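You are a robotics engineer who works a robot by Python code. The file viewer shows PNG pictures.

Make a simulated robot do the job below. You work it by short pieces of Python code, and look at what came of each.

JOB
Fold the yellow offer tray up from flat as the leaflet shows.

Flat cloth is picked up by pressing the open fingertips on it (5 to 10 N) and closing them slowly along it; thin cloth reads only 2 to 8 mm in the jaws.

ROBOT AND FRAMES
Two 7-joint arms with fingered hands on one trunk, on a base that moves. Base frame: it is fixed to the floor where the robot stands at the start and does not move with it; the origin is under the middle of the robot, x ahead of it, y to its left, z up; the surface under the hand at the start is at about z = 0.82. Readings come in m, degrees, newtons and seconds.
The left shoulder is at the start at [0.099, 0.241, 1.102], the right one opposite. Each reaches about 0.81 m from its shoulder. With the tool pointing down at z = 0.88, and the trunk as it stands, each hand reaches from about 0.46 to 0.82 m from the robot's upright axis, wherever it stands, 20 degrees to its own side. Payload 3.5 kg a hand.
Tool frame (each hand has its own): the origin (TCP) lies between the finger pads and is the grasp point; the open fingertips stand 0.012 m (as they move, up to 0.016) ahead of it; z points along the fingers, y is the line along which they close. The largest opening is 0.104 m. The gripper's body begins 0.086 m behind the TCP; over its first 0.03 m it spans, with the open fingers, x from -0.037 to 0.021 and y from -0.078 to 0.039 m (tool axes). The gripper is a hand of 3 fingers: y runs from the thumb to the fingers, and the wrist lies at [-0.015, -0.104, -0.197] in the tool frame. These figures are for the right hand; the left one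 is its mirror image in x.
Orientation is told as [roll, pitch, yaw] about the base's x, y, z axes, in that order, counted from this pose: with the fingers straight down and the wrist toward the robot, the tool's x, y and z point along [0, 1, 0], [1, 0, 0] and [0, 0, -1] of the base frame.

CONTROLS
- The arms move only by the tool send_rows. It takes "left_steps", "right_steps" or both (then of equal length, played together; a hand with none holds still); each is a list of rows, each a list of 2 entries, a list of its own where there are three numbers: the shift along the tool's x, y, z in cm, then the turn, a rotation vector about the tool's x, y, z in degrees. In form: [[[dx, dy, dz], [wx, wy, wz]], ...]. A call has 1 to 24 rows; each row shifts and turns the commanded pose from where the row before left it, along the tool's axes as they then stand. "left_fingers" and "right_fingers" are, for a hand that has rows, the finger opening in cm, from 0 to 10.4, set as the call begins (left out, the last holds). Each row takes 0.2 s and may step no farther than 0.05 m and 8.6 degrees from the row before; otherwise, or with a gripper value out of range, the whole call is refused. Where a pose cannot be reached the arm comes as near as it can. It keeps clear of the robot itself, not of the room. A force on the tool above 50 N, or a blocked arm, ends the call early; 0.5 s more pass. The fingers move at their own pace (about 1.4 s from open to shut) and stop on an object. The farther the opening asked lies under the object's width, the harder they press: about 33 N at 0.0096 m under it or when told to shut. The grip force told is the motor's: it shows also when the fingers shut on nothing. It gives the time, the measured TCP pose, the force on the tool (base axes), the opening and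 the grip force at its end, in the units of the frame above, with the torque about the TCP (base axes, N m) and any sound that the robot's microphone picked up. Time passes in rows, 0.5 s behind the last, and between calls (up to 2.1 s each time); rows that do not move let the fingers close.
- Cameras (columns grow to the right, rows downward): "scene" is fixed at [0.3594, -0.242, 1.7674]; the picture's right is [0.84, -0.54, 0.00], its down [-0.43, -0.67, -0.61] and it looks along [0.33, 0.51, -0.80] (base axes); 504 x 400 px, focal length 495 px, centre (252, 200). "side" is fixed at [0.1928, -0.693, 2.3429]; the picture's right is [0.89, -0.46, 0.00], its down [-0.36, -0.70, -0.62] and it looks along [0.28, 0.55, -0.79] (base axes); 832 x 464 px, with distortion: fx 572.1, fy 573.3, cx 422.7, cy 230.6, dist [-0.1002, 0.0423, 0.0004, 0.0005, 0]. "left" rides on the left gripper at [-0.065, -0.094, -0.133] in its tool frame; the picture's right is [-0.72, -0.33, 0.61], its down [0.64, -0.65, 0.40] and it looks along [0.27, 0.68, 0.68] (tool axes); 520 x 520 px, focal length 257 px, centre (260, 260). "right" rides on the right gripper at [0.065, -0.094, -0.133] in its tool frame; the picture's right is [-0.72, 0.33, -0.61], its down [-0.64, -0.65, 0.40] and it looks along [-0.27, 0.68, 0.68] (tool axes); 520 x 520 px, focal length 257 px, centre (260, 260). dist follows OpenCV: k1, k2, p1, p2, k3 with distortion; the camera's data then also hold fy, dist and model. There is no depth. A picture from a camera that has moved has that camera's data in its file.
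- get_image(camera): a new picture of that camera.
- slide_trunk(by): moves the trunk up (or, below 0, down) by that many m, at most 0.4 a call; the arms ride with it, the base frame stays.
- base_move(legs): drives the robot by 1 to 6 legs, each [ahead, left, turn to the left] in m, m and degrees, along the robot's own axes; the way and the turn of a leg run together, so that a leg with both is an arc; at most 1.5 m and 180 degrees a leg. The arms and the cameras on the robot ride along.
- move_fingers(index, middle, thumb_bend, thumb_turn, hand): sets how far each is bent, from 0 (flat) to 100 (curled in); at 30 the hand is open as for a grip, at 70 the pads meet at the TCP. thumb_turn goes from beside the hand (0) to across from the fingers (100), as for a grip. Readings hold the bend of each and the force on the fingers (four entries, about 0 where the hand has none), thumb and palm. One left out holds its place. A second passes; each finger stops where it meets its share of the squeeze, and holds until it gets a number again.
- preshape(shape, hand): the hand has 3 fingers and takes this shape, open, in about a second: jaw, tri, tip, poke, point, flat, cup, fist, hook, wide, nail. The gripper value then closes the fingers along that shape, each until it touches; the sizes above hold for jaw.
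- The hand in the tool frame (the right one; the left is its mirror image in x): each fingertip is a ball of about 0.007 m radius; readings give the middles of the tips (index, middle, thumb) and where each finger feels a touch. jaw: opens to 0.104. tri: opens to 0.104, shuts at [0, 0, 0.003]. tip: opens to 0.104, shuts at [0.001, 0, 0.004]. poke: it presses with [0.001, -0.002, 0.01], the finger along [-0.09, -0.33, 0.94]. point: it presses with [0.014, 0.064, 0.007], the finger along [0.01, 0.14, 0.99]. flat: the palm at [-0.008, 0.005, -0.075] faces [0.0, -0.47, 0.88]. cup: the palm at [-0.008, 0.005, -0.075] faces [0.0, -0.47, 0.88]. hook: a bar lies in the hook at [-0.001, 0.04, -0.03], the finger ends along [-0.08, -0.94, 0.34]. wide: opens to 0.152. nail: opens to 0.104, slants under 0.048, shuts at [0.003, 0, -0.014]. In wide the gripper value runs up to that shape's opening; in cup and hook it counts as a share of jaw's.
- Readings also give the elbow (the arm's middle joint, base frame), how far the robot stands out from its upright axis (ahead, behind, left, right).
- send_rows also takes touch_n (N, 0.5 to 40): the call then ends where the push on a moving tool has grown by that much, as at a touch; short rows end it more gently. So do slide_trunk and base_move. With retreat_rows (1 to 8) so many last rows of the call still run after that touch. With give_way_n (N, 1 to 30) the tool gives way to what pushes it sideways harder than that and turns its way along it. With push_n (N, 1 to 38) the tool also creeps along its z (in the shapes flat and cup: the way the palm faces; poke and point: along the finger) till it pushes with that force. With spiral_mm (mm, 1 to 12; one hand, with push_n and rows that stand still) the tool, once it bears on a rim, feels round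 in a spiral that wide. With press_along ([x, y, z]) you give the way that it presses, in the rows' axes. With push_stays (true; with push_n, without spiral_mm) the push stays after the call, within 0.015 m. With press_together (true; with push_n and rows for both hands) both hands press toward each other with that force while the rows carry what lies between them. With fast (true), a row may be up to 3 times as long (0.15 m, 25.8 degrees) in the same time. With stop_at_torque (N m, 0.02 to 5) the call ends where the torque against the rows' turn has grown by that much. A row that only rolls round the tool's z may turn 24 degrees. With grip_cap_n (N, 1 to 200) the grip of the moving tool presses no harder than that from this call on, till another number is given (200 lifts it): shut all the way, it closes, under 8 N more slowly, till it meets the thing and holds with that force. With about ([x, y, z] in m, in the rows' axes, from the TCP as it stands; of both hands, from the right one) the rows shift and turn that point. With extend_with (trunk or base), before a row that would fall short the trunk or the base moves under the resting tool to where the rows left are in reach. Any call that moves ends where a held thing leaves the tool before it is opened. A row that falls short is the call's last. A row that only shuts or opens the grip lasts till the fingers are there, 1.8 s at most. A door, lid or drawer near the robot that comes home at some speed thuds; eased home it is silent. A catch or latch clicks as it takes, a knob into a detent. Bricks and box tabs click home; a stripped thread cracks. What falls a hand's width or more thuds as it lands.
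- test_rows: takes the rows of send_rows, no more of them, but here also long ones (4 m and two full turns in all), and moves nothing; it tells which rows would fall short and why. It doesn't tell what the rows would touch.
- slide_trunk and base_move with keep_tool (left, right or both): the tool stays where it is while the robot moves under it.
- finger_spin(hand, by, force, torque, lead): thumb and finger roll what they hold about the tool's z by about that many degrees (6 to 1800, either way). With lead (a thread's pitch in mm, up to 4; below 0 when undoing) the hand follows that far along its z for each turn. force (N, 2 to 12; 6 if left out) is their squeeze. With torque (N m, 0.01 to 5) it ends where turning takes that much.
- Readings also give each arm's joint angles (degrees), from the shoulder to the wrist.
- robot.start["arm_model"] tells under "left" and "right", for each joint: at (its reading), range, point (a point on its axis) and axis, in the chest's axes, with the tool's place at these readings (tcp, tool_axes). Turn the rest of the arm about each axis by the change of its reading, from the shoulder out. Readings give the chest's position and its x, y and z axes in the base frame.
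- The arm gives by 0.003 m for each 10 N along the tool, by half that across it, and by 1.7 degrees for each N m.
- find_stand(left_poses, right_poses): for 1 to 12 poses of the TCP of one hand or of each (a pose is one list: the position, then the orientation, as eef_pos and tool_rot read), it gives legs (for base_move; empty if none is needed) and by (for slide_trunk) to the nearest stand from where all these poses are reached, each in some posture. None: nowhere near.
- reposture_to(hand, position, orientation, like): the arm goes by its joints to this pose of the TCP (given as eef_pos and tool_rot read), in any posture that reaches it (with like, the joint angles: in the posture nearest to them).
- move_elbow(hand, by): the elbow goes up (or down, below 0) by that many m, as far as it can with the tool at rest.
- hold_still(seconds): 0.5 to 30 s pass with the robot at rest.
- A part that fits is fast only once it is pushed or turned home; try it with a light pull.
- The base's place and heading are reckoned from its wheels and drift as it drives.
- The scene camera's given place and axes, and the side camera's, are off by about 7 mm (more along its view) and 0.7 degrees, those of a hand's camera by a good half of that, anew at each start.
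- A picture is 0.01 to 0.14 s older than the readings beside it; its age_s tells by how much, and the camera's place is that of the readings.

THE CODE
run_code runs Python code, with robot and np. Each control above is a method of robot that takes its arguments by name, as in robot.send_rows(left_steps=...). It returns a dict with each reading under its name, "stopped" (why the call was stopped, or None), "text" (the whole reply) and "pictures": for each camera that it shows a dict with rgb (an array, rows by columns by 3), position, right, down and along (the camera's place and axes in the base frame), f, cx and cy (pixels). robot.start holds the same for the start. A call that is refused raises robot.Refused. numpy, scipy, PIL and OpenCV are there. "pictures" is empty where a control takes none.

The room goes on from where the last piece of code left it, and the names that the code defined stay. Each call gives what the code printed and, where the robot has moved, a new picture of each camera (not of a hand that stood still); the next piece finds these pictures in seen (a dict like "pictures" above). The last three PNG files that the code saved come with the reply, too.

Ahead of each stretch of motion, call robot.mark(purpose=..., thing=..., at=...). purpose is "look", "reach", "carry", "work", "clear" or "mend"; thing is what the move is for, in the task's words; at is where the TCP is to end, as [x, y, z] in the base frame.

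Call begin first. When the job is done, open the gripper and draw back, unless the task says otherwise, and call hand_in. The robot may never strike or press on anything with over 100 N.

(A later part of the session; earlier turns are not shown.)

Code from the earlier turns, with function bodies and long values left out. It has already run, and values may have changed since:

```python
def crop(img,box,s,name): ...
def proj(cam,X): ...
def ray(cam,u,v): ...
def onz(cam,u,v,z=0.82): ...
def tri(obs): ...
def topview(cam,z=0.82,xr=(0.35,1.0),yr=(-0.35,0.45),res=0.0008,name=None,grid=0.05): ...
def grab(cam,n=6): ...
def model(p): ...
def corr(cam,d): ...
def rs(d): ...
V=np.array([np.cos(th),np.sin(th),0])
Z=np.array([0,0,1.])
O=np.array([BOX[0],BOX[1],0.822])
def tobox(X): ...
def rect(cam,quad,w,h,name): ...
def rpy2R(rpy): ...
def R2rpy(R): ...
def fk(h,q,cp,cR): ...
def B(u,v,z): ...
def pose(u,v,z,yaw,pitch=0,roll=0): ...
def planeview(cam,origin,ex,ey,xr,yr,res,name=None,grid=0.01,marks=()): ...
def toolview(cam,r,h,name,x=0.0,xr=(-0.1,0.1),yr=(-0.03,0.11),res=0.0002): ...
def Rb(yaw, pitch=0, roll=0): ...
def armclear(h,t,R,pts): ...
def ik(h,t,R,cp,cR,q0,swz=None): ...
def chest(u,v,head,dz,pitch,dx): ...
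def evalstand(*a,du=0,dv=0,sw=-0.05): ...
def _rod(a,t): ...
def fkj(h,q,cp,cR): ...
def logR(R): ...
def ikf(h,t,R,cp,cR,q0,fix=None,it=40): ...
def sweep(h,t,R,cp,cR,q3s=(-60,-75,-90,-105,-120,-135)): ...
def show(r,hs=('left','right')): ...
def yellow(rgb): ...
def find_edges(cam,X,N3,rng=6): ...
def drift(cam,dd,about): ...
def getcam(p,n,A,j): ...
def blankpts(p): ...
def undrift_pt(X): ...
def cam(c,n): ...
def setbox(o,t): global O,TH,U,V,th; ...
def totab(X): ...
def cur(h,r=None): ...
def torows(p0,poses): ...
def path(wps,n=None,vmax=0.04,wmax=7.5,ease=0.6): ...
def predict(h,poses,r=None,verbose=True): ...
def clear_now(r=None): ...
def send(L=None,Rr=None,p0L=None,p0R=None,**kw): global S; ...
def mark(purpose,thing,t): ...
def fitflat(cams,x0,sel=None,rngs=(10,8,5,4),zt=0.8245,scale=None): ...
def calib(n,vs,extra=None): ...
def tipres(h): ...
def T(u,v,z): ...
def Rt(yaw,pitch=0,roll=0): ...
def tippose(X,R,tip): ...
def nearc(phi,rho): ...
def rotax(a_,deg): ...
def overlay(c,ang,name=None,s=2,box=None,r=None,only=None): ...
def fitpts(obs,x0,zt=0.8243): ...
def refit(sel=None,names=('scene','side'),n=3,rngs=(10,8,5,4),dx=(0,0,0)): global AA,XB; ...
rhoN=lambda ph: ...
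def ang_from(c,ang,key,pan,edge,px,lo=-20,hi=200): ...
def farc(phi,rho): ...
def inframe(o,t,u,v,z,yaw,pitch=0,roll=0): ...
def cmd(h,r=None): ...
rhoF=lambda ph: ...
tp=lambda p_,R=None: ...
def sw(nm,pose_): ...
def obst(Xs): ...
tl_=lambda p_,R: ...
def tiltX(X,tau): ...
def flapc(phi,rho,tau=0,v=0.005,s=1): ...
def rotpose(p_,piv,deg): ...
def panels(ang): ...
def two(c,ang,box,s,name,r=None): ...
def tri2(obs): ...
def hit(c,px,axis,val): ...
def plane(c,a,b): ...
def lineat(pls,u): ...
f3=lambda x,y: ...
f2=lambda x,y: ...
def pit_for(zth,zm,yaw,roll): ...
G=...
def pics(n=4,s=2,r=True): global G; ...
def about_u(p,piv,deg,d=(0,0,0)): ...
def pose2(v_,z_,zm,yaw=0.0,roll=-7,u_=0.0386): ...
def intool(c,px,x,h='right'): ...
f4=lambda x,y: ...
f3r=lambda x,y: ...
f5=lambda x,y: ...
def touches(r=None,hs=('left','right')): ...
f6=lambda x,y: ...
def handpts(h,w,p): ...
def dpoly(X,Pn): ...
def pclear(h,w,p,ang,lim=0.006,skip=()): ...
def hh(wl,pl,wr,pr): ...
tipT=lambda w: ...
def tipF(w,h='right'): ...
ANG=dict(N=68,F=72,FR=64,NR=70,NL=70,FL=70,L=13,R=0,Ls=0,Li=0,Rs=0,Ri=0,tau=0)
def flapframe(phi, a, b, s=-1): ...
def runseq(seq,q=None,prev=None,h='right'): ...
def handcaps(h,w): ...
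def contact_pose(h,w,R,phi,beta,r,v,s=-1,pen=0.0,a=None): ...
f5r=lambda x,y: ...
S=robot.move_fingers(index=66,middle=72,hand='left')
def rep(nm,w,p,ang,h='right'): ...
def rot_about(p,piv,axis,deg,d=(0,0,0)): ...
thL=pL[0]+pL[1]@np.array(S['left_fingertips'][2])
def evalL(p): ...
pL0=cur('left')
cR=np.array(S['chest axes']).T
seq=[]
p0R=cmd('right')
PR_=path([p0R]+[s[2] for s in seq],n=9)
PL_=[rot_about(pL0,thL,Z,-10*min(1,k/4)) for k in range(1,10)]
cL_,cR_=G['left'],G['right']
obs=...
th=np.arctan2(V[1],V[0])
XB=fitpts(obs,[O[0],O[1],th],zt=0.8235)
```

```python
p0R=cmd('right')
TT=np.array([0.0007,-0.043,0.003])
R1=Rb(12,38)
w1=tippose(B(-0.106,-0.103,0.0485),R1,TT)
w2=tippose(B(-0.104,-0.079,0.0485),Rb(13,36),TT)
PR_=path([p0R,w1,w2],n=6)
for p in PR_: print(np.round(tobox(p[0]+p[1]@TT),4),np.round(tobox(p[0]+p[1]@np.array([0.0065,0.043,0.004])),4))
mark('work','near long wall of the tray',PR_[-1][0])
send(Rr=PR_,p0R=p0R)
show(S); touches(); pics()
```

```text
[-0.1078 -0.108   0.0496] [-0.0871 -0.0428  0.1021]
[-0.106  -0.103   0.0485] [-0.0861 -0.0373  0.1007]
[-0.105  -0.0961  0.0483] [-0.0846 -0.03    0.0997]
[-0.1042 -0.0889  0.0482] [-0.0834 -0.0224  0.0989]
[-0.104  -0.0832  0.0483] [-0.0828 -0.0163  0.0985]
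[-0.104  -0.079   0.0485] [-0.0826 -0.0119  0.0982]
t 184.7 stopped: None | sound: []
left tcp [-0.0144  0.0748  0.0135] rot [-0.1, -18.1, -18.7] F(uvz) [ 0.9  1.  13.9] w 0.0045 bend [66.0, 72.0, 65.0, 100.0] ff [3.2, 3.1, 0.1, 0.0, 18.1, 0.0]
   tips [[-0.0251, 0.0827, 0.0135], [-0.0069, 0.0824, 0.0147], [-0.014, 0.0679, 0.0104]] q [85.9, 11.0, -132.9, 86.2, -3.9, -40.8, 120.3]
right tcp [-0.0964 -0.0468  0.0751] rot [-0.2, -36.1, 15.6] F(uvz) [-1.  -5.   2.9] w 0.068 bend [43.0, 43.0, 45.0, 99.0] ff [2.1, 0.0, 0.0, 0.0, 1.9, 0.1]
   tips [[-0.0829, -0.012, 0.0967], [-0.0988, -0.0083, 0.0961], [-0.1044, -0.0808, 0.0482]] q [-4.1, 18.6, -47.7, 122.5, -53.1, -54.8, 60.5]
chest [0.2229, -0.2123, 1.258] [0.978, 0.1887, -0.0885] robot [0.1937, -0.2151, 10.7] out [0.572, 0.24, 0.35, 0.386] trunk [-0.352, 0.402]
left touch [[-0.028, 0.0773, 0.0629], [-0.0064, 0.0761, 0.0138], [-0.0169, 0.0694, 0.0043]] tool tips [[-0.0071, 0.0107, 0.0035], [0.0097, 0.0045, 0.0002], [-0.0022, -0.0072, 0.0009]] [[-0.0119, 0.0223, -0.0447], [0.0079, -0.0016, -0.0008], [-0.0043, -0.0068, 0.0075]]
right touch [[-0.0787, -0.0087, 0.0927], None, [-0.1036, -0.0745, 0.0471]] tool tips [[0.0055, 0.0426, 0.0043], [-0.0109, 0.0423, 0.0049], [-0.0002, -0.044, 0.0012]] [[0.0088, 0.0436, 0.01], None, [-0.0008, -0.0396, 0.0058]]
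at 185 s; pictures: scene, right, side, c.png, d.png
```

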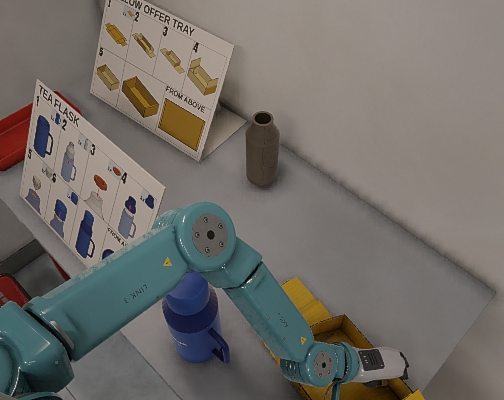

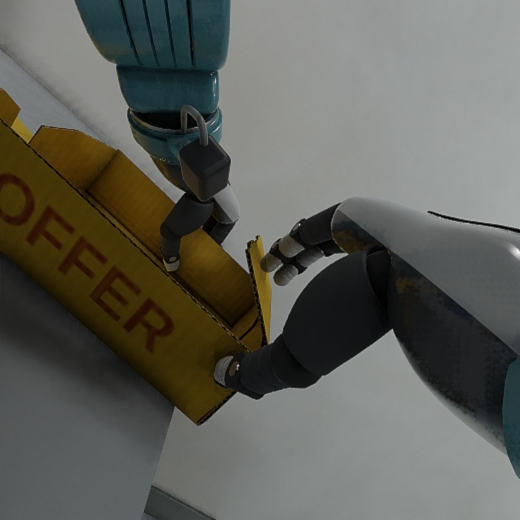

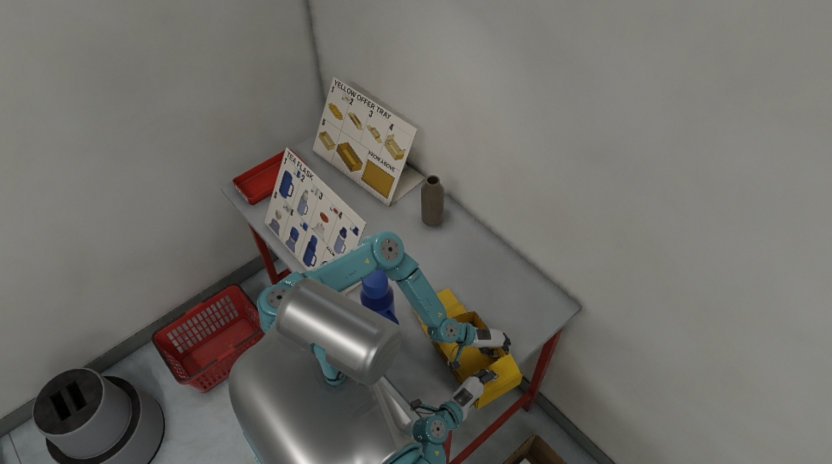

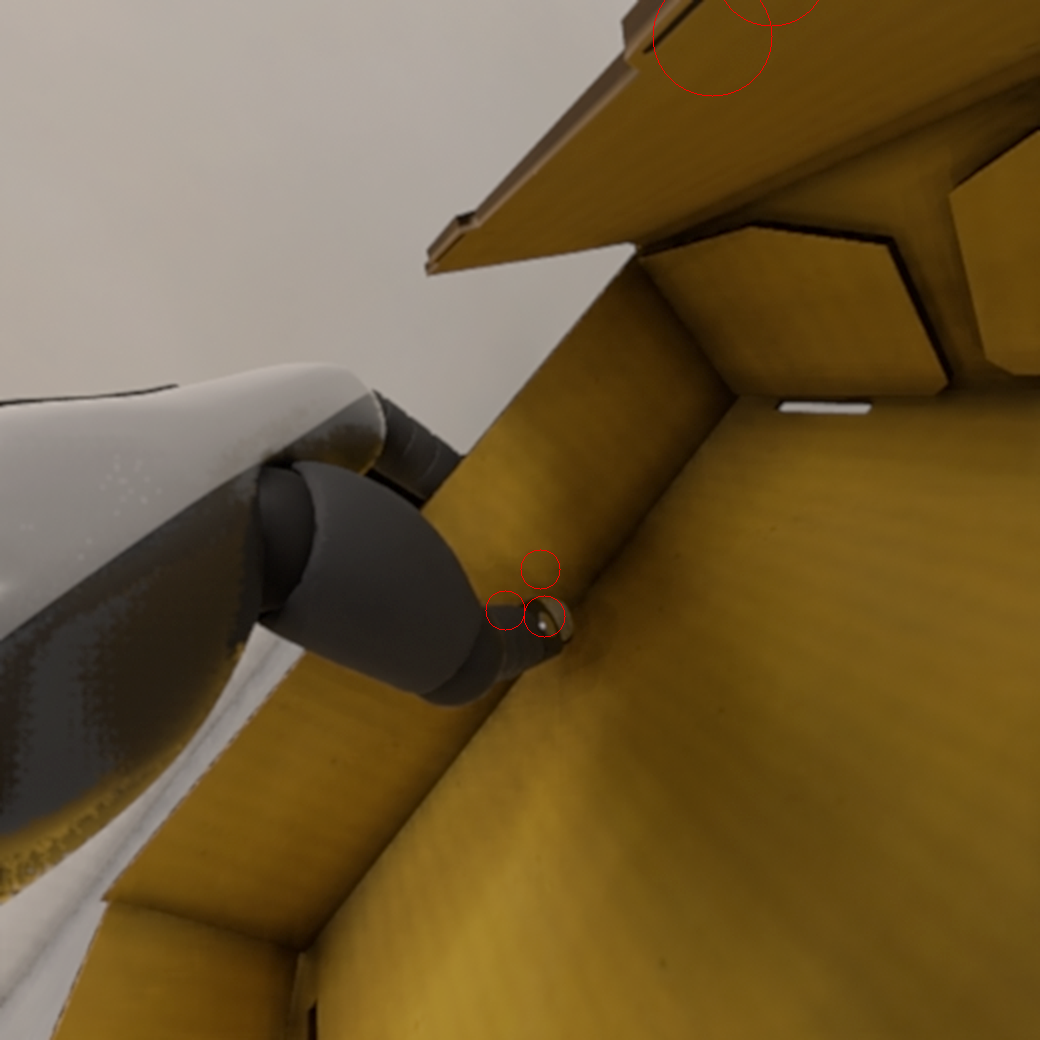

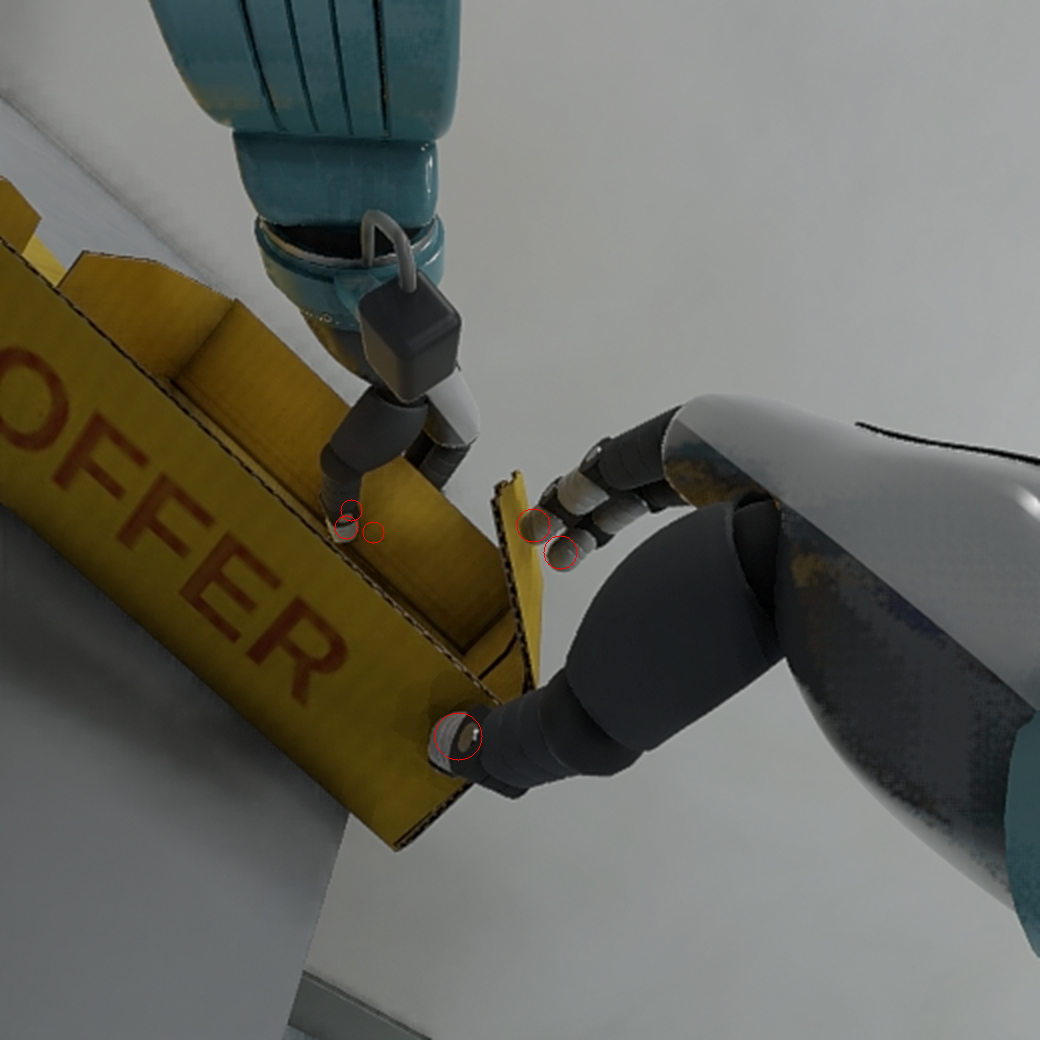

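```python
p0R=cmd('right'); print(np.round(tobox(p0R[0]+p0R[1]@TT),4))
ws=[tippose(B(-0.103,-0.0785,0.0485),Rb(17,26),TT),tippose(B(-0.102,-0.0785,0.0485),Rb(21,16),TT),tippose(B(-0.102,-0.079,0.049),Rb(24,7),TT)]
PR_=path([p0R]+ws,n=8)
II=np.array([0.0059,0.0425,0.0045]); MM=np.array([-0.0109,0.0423,0.0049])
for p in PR_: print(np.round(tobox(p[0]+p[1]@TT),4),np.round(tobox(p[0]+p[1]@II),4),np.round(tobox(p[0]+p[1]@MM),4),hh(0.007,cur('left'),0.07,p))
mark('work','right inner wall of the tray',PR_[-1][0])
send(Rr=PR_,p0R=p0R)
show(S); touches(); pics()
```

```text
[-0.1029 -0.0779  0.0463]
[-0.103  -0.0781  0.047 ] [-0.0806 -0.0095  0.0931] [-0.0969 -0.0054  0.0927] (0.035, 'cam', 'idx_prox')
[-0.1031 -0.0783  0.0477] [-0.0785 -0.0079  0.0898] [-0.0948 -0.0035  0.0895] (0.035, 'cam', 'idx_prox')
[-0.103  -0.0785  0.0484] [-0.0757 -0.0061  0.0852] [-0.0918 -0.0012  0.0847] (0.035, 'cam', 'idx_prox')
[-0.1026 -0.0785  0.0487] [-0.0719 -0.0044  0.0789] [-0.0879  0.001   0.0784] (0.033, 'cam', 'idx_prox')
[-0.102  -0.0785  0.0485] [-0.0681 -0.0033  0.0719] [-0.0839  0.0025  0.0714] (0.032, 'cam', 'idx_prox')
[-0.1019 -0.0787  0.0487] [-0.0656 -0.0031  0.066 ] [-0.0812  0.0031  0.0656] (0.03, 'cam', 'idx_prox')
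[-0.1019 -0.0788  0.0488] [-0.0639 -0.0031  0.0615] [-0.0793  0.0033  0.061 ] (0.03, 'cam', 'idx_prox')
[-0.102 -0.079  0.049] [-0.0627 -0.0034  0.0579] [-0.0781  0.0033  0.0575] (0.029, 'cam', 'idx_prox')
t 186.8 stopped: None | sound: []
left tcp [-0.0144  0.0749  0.0136] rot [-0.1, -18.1, -18.7] F(uvz) [ 1.4  1.6 13.2] w 0.0045 bend [66.0, 72.0, 65.0, 100.0] ff [3.1, 3.1, 0.1, 0.0, 18.1, 0.0]
   tips [[-0.0251, 0.0828, 0.0136], [-0.0069, 0.0825, 0.0148], [-0.014, 0.068, 0.0105]] q [85.8, 11.0, -132.8, 86.0, -4.0, -40.8, 120.3]
right tcp [-0.0878 -0.0406  0.0601] rot [-0.4, -7.1, 27.0] F(uvz) [-1.5 -2.4  3.2] w 0.0688 bend [44.0, 43.0, 43.0, 99.0] ff [0.0, 2.8, 0.1, 0.0, 1.5, 0.0]
   tips [[-0.0649, -0.0043, 0.0613], [-0.0803, 0.0027, 0.0605], [-0.1053, -0.079, 0.0518]] q [15.1, 18.5, -44.8, 122.4, -3.8, -78.7, 34.4]
chest [0.2223, -0.2129, 1.2591] [0.9781, 0.1887, -0.0881] robot [0.1937, -0.2151, 10.7] out [0.572, 0.24, 0.349, 0.386] trunk [-0.352, 0.402]
left touch [[-0.029, 0.0776, 0.0635], [-0.0067, 0.0768, 0.0139], [-0.0164, 0.0694, 0.0039]] tool tips [[-0.0071, 0.0107, 0.0035], [0.0097, 0.0045, 0.0002], [-0.0022, -0.0072, 0.0009]] [[-0.0127, 0.0229, -0.045], [0.0078, -0.0009, -0.0006], [-0.0039, -0.0072, 0.0079]]
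right touch [None, [-0.0841, 0.0055, 0.0531], [-0.1058, -0.0726, 0.0523]] tool tips [[0.006, 0.0423, 0.004], [-0.0109, 0.0423, 0.0049], [-0.0001, -0.0429, 0.003]] [None, [-0.0155, 0.0424, 0.0124], [-0.0032, -0.0372, 0.0032]]
at 187 s; pictures: scene, right, side, c.png, d.png
```

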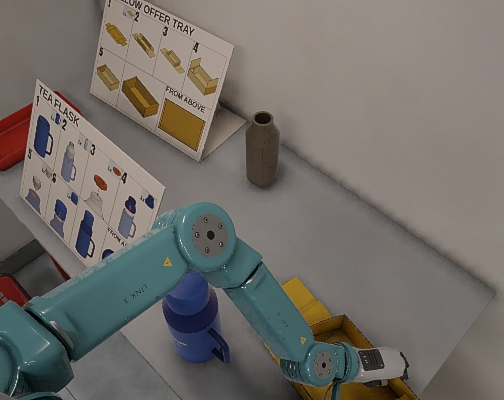

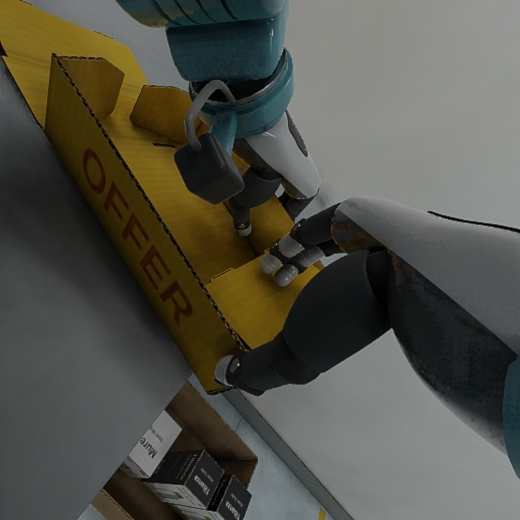

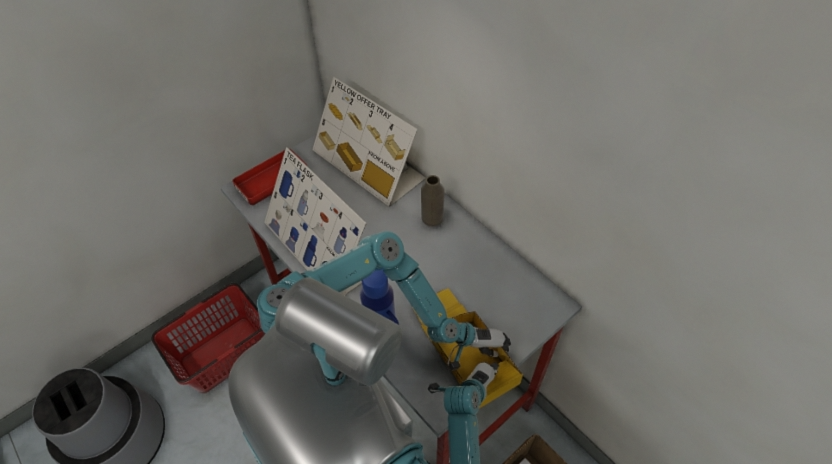

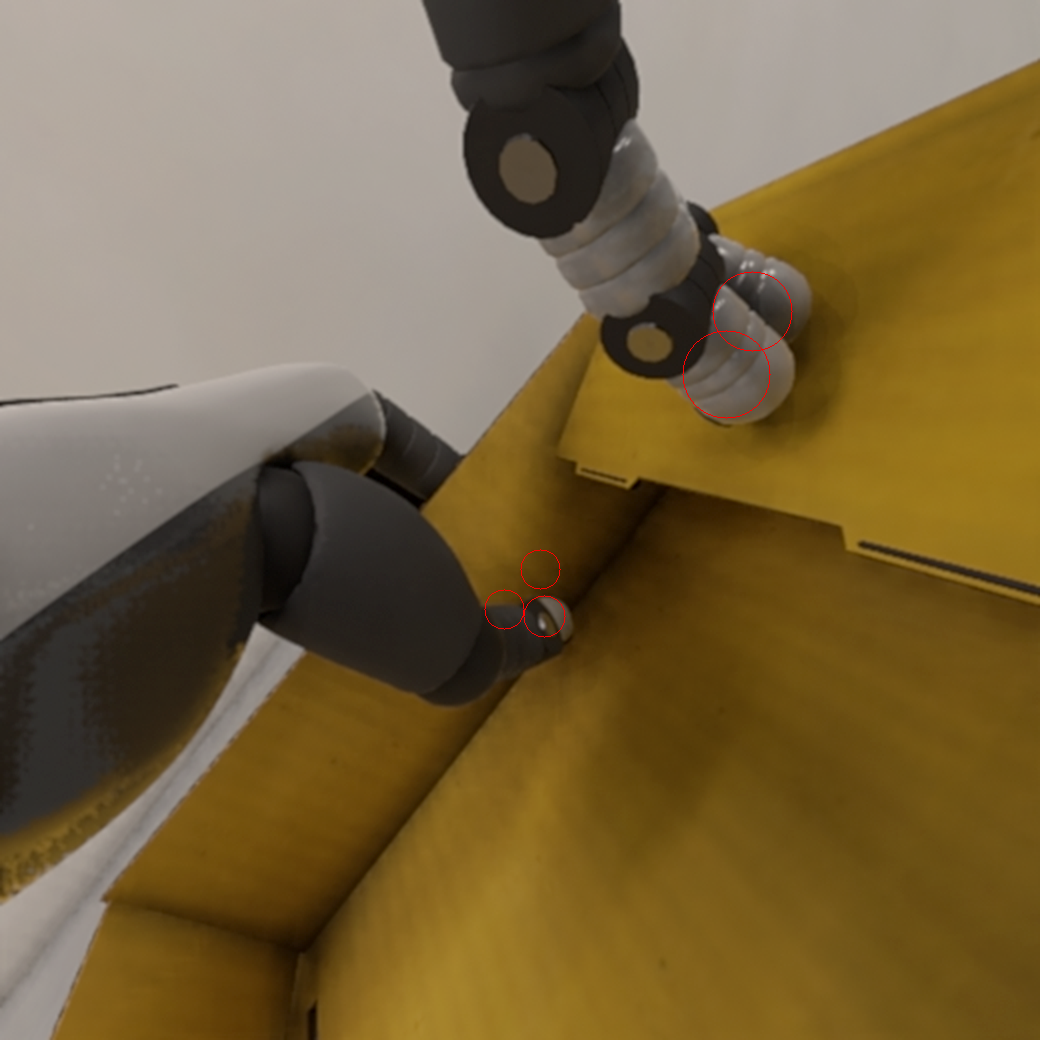

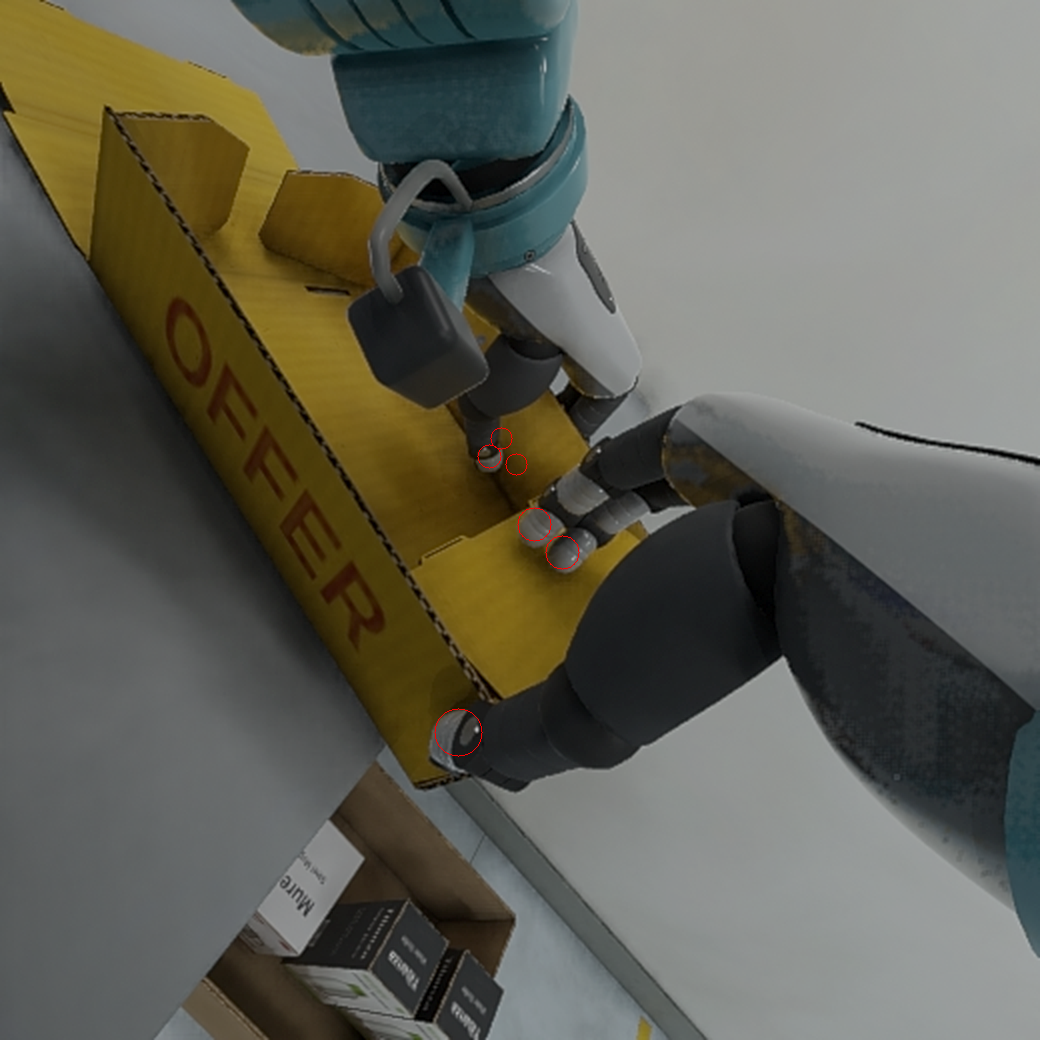

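```python
cL_,cR_=G['left'],G['right']
print('tip far',np.round(hit(cL_,f2(560,457),1,0.069),4),'near',np.round(hit(cR_,f2(412,568),1,-0.069),4))
print('tab far',np.round(hit(cL_,f2(576,473),1,0.05),4),np.round(hit(cL_,f2(630,488),1,0.026),4),np.round(hit(cL_,f2(847,549),1,-0.026),4))
for px in [(720,206),(1036,60)]:
    print([np.round(hit(cL_,f2(*px),2,z),4).tolist() for z in (0.066,0.068,0.070)])
ANG.update(Rs=58,Ri=58,N=90,R=90)
overlay(G['left'],ANG,'c.png',2,r=S)
overlay(G['right'],ANG,'d.png',4,box=(150,200,350,420),r=S)
```

```text
tip far [-0.0545  0.069   0.0411] near [-0.0581 -0.069   0.0607]
tab far [-0.0499  0.05    0.0432] [-0.0504  0.026   0.0426] [-0.0501 -0.026   0.0441]
[[-0.1123, 0.0332, 0.066], [-0.1076, 0.0278, 0.068], [-0.1028, 0.0224, 0.07]]
[[-0.113, -0.022, 0.066], [-0.1082, -0.0245, 0.068], [-0.1034, -0.027, 0.07]]
at 187 s; pictures: c.png, d.png
```

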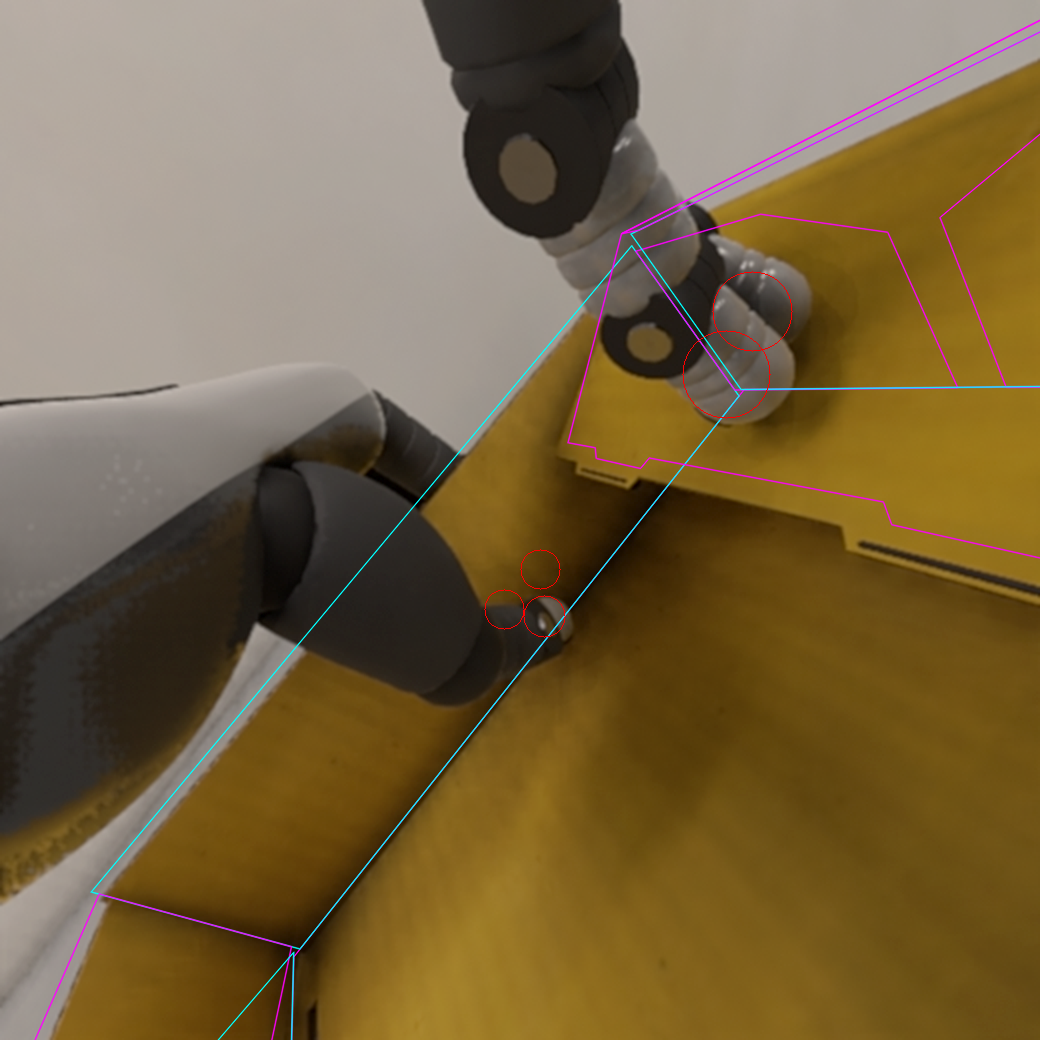

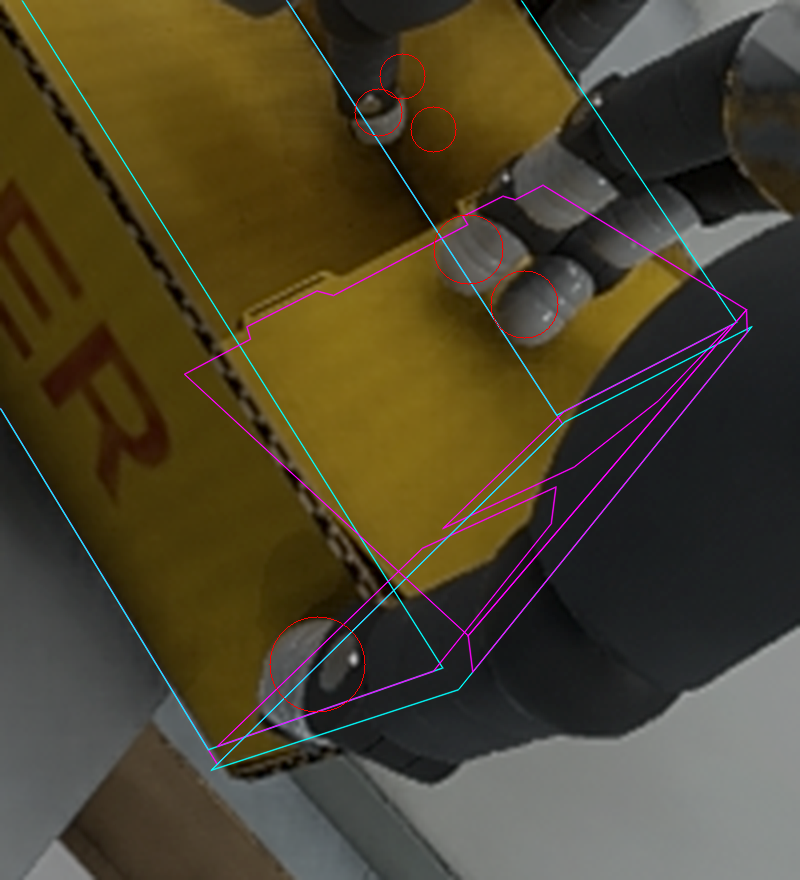

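```python
FF=(II+MM)/2
p0R=cmd('right'); print(np.round(tobox(p0R[0]+p0R[1]@FF),4))
ws=[tippose(B(-0.073,-0.014,0.0575),Rb(33,7),FF),tippose(B(-0.0735,-0.018,0.055),Rb(48,7),FF),tippose(B(-0.073,-0.012,0.051),Rb(68,7),FF),tippose(B(-0.073,-0.005,0.045),Rb(90,7),FF)]
PR_=path([p0R]+ws,n=14)
cp=np.array(S['chest position']); cR=np.array(S['chest axes']).T
for p in PR_: print(np.round(tobox(p[0]+p[1]@TT),4),np.round(tobox(p[0]+p[1]@II),4),np.round(tobox(p[0]+p[1]@MM),4),hh(0.007,cur('left'),0.07,p),[x for x in pclear('right',0.07,p,ANG,0.005) if x[0]!='Ri'])
runseq([('w%d'%i,0.07,p) for i,p in enumerate(ws)])
rows=torows(p0R,PR_); print(max(np.linalg.norm(r[1]) for r in rows))
print(robot.test_rows(right_steps=rows)['text'])
```

```text
[-0.0723 -0.0003  0.0595]
[-0.1089 -0.0836  0.0502] [-0.0652 -0.0104  0.0589] [-0.0802 -0.0028  0.0586] (0.028, 'cam', 'idx_prox') [('N', 'th_tip', 0.0025), ('NR', 'th_dist', 0.0036), ('R', 'th_dist', 0.0035)]
[-0.1137 -0.0869  0.0493] [-0.0658 -0.0164  0.0582] [-0.0803 -0.008   0.0578] (0.026, 'cam', 'idx_prox') [('R', 'th_tip', 0.0048)]
[-0.1186 -0.0862  0.0485] [-0.0659 -0.0191  0.0574] [-0.0798 -0.0097  0.057 ] (0.026, 'cam', 'idx_prox') [('R', 'th_tip', 0.0036)]
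[-0.1243 -0.0834  0.0477] [-0.0664 -0.0209  0.0566] [-0.0795 -0.0104  0.0562] (0.026, 'cam', 'idx_prox') [('R', 'th_tip', 0.003)]
[-0.1309 -0.0796  0.0468] [-0.0673 -0.0229  0.0558] [-0.0793 -0.0112  0.0553] (0.027, 'cam', 'idx_prox') []
[-0.1374 -0.0746  0.0458] [-0.0682 -0.0249  0.0547] [-0.079  -0.0119  0.0543] (0.028, 'cam', 'idx_prox') []
[-0.1431 -0.0657  0.0446] [-0.0689 -0.0239  0.0535] [-0.0781 -0.0098  0.0531] (0.03, 'cam', 'idx_prox') []
[-0.1478 -0.0547  0.0433] [-0.0694 -0.0213  0.0522] [-0.077  -0.0063  0.0518] (0.033, 'cam', 'idx_prox') []
[-0.1514 -0.0444  0.0419] [-0.0699 -0.0194  0.0509] [-0.076  -0.0037  0.0504] (0.035, 'cam', 'idx_prox') []
[-0.154  -0.0352  0.0406] [-0.0706 -0.0181  0.0495] [-0.0751 -0.0019  0.0491] (0.037, 'cam', 'idx_prox') []
[-0.1558 -0.027   0.0393] [-0.0712 -0.0168  0.0483] [-0.0744 -0.0003  0.0479] (0.039, 'cam', 'idx_prox') []
[-0.1569 -0.02    0.0382] [-0.0718 -0.0156  0.0471] [-0.0739  0.0011  0.0467] (0.041, 'cam', 'idx_prox') []
[-0.1576 -0.0138  0.0372] [-0.0724 -0.0145  0.0461] [-0.0735  0.0023  0.0457] (0.043, 'cam', 'idx_prox') []
[-0.158  -0.0082  0.0363] [-0.0729 -0.0134  0.0452] [-0.0731  0.0034  0.0448] (0.044, 'cam', 'idx_prox') []
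w0 F [-0.0732 -0.0143  0.0583] th [-0.117  -0.0864  0.049 ] [ 15.  24. -45. 124.   5. -73.  29.] 0.0 min q6 73 elbow [-0.41 -0.28  0.16]
w1 F [-0.0738 -0.0182  0.0558] th [-0.1348 -0.0765  0.0465] [ 20.  33. -45. 122.  23. -63.  17.] 0.0 min q6 63 elbow [-0.45 -0.26  0.18]
w2 F [-0.0733 -0.0121  0.0518] th [-0.1506 -0.046   0.0425] [ 31.  39. -50. 112.  51. -53.  -9.] 0.0 min q6 53 elbow [-0.47 -0.22  0.22]
w3 F [-0.0733 -0.005   0.0458] th [-0.1577 -0.0075  0.0365] [ 42.  37. -54.  95.  80. -57. -46.] 0.0 min q6 53 elbow [-0.45 -0.18  0.24]
6.333125103089326
every row is in reach
right fingertips at the last pose, as now bent (base frame): [[0.628, -0.185, 0.866], [0.645, -0.185, 0.866], [0.638, -0.269, 0.857]]
at 187 s; pictures: scene, side
```

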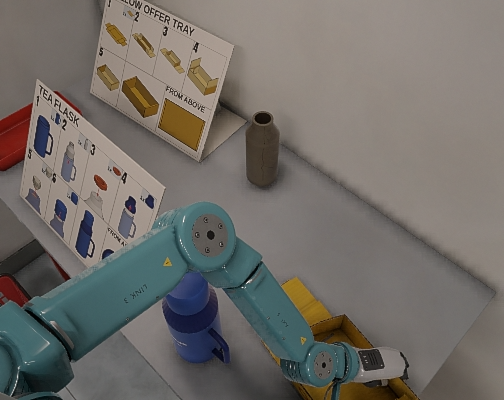

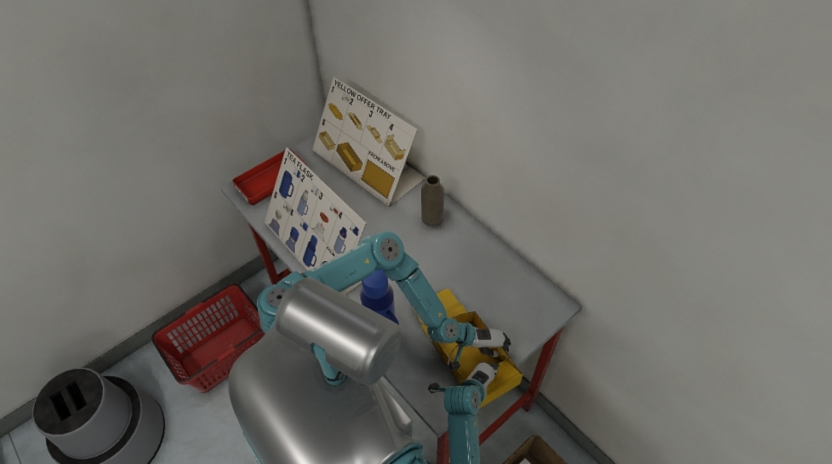

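```python
ws=[tippose(B(-0.073,-0.021,0.0575),Rb(32,7),FF),tippose(B(-0.0735,-0.025,0.055),Rb(48,7),FF),tippose(B(-0.073,-0.015,0.051),Rb(68,7),FF),tippose(B(-0.073,-0.005,0.046),Rb(90,7),FF)]
PR_=path([p0R]+ws,n=14)
rows=torows(p0R,PR_); print(max(np.linalg.norm(r[1]) for r in rows))
mark('work','right inner wall of the tray',PR_[-1][0])
send(Rr=PR_,p0R=p0R)
show(S); touches(); pics()
```

```text
6.333217160998996
t 190.0 stopped: None | sound: []
left tcp [-0.0145  0.0748  0.0136] rot [-0.1, -18.1, -18.8] F(uvz) [ 0.1  1.1 14.3] w 0.0048 bend [66.0, 72.0, 65.0, 100.0] ff [3.0, 2.9, 0.1, 0.0, 18.3, 0.1]
   tips [[-0.0252, 0.0827, 0.0136], [-0.007, 0.0824, 0.0148], [-0.0141, 0.0679, 0.0105]] q [85.8, 11.0, -132.8, 86.1, -4.0, -40.8, 120.3]
right tcp [-0.114  -0.0086  0.0458] rot [0.2, -7.6, 92.6] F(uvz) [0.9 0.6 3.2] w 0.0682 bend [43.0, 43.0, 44.0, 99.0] ff [0.6, 2.3, 0.0, 0.0, 0.0, 0.0]
   tips [[-0.0715, -0.0145, 0.0475], [-0.0709, 0.0026, 0.0477], [-0.1561, -0.0086, 0.0372]] q [40.8, 36.7, -53.0, 95.8, 79.9, -57.7, -45.9]
chest [0.2225, -0.2127, 1.2591] [0.9781, 0.1886, -0.0883] robot [0.1937, -0.2151, 10.7] out [0.572, 0.24, 0.35, 0.479] trunk [-0.352, 0.402]
left touch [[-0.0278, 0.0773, 0.0633], [-0.0066, 0.0769, 0.0137], [-0.0168, 0.0706, 0.0027]] tool tips [[-0.0071, 0.0107, 0.0035], [0.0097, 0.0045, 0.0002], [-0.0022, -0.0072, 0.0009]] [[-0.0116, 0.0223, -0.045], [0.0081, -0.0009, -0.0004], [-0.0037, -0.0063, 0.0094]]
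right touch [[-0.075, -0.0142, 0.0417], [-0.0702, 0.0056, 0.0395], None] tool tips [[0.006, 0.0423, 0.004], [-0.0111, 0.043, 0.0038], [-0.0001, -0.0429, 0.003]] [[0.0056, 0.0381, 0.0092], [-0.0142, 0.0426, 0.012], None]
at 190 s; pictures: scene, right, side, c.png, d.png
```

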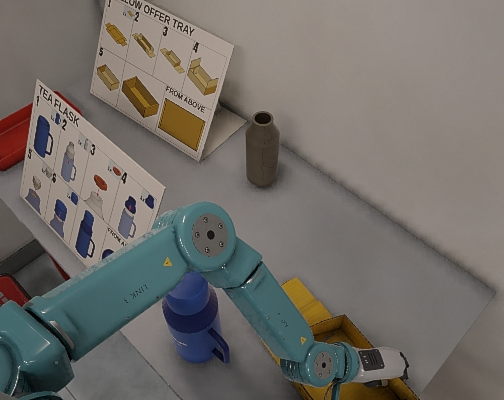

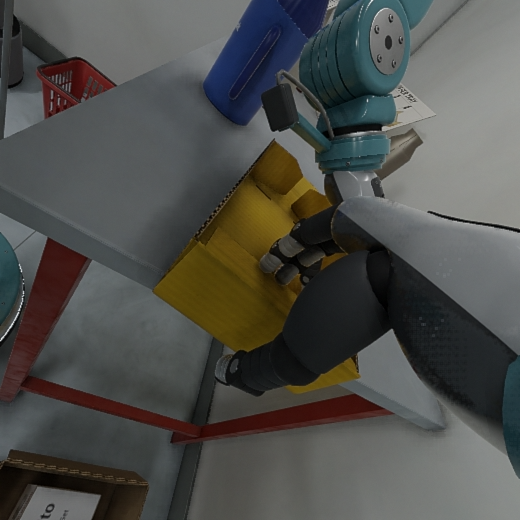

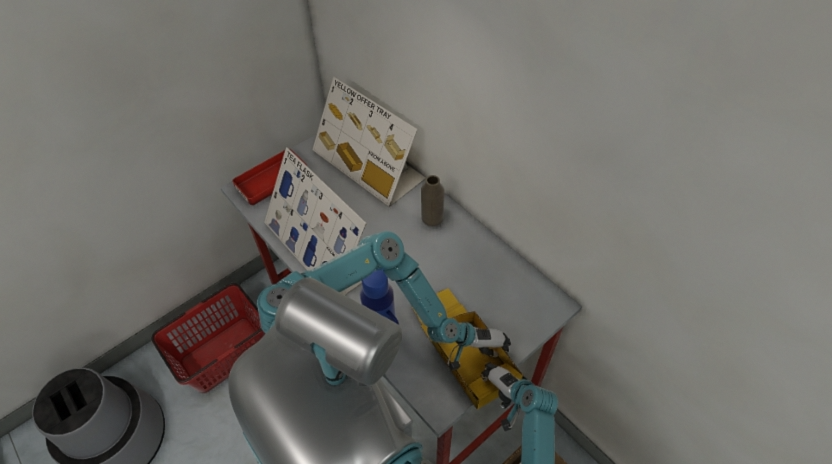

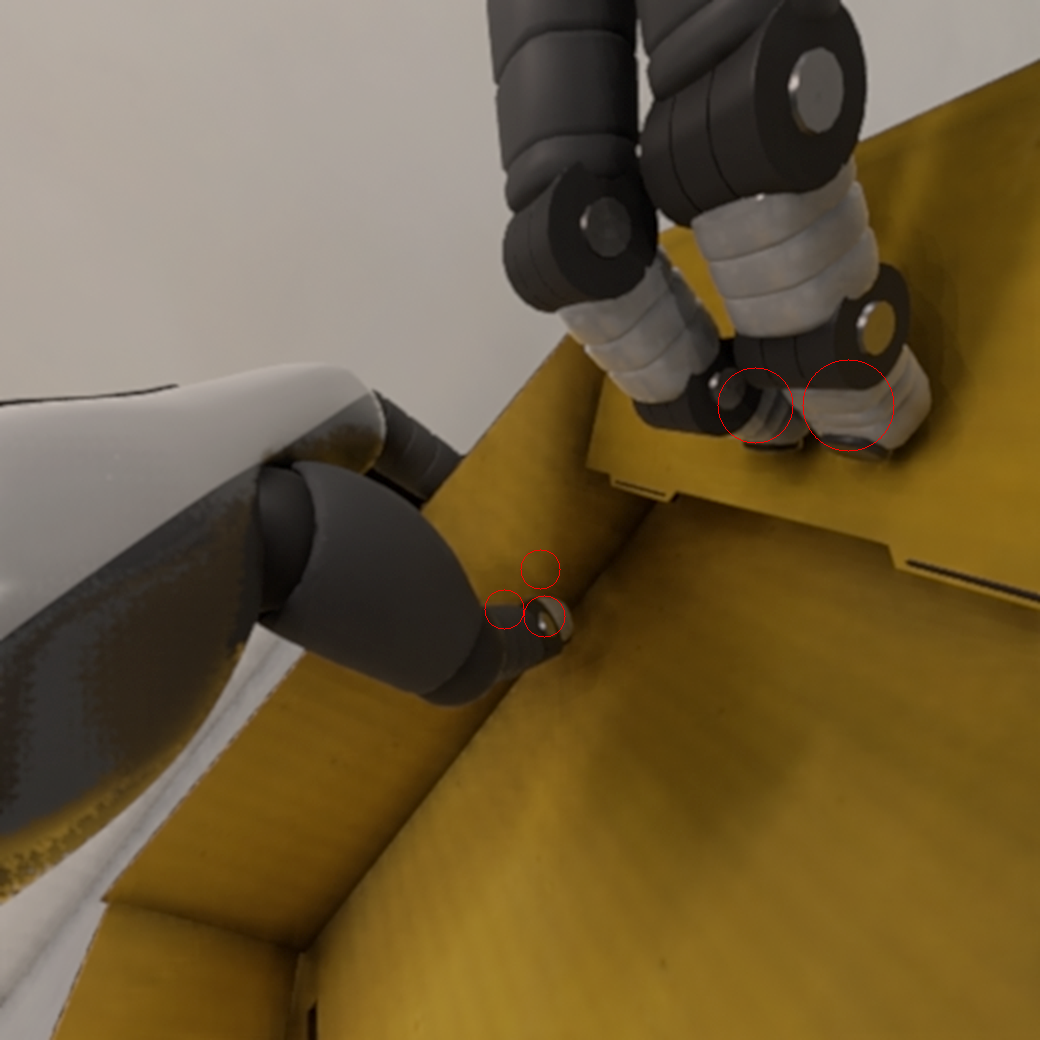

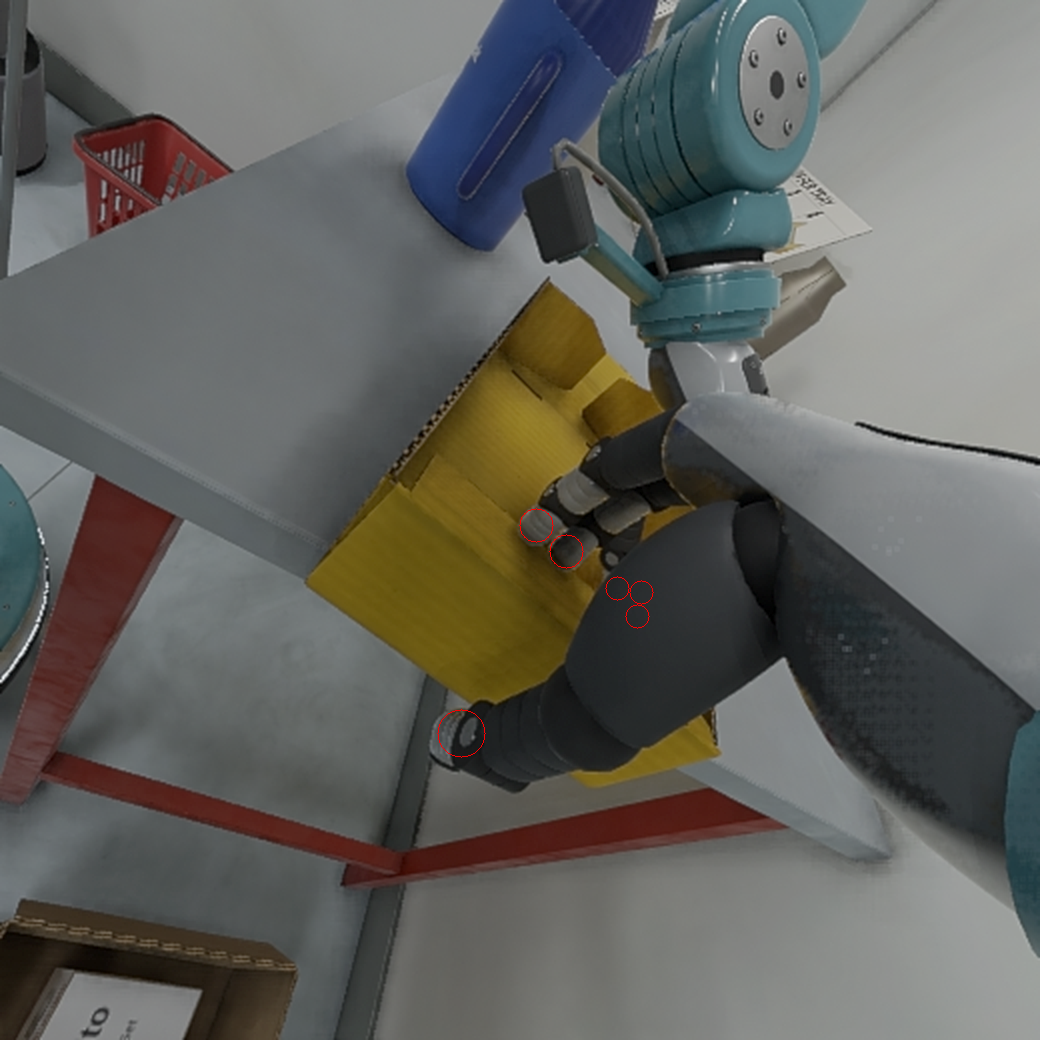

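```python
S=robot.move_fingers(thumb_bend=66,hand='right')
show(S,('right',)); touches(hs=('right',)); pics()
```

```text
t 191.2 stopped: None | sound: []
right tcp [-0.1145 -0.0085  0.0453] rot [0.2, -7.5, 92.5] F(uvz) [-0.6 -0.7  1.1] w 0.0406 bend [43.0, 42.0, 65.0, 100.0] ff [1.3, 1.5, 0.1, 0.1, 1.6, 0.0]
   tips [[-0.072, -0.0143, 0.0469], [-0.0714, 0.0028, 0.0471], [-0.1266, -0.0124, 0.042]] q [40.8, 36.7, -53.0, 95.8, 79.7, -57.7, -45.8]
chest [0.2225, -0.2128, 1.2591] [0.9781, 0.1886, -0.0883] robot [0.1937, -0.2151, 10.7] out [0.572, 0.24, 0.35, 0.479] trunk [-0.352, 0.402]
right touch [[-0.0739, -0.0147, 0.0414], [-0.0699, 0.0055, 0.039], [-0.1212, -0.0122, 0.0412]] tool tips [[0.006, 0.0423, 0.004], [-0.0111, 0.043, 0.0038], [0.0039, -0.0125, 0.0017]] [[0.0064, 0.0397, 0.0092], [-0.0138, 0.0434, 0.012], [0.0037, -0.0072, 0.0032]]
at 191 s; pictures: scene, right, side, c.png, d.png
```

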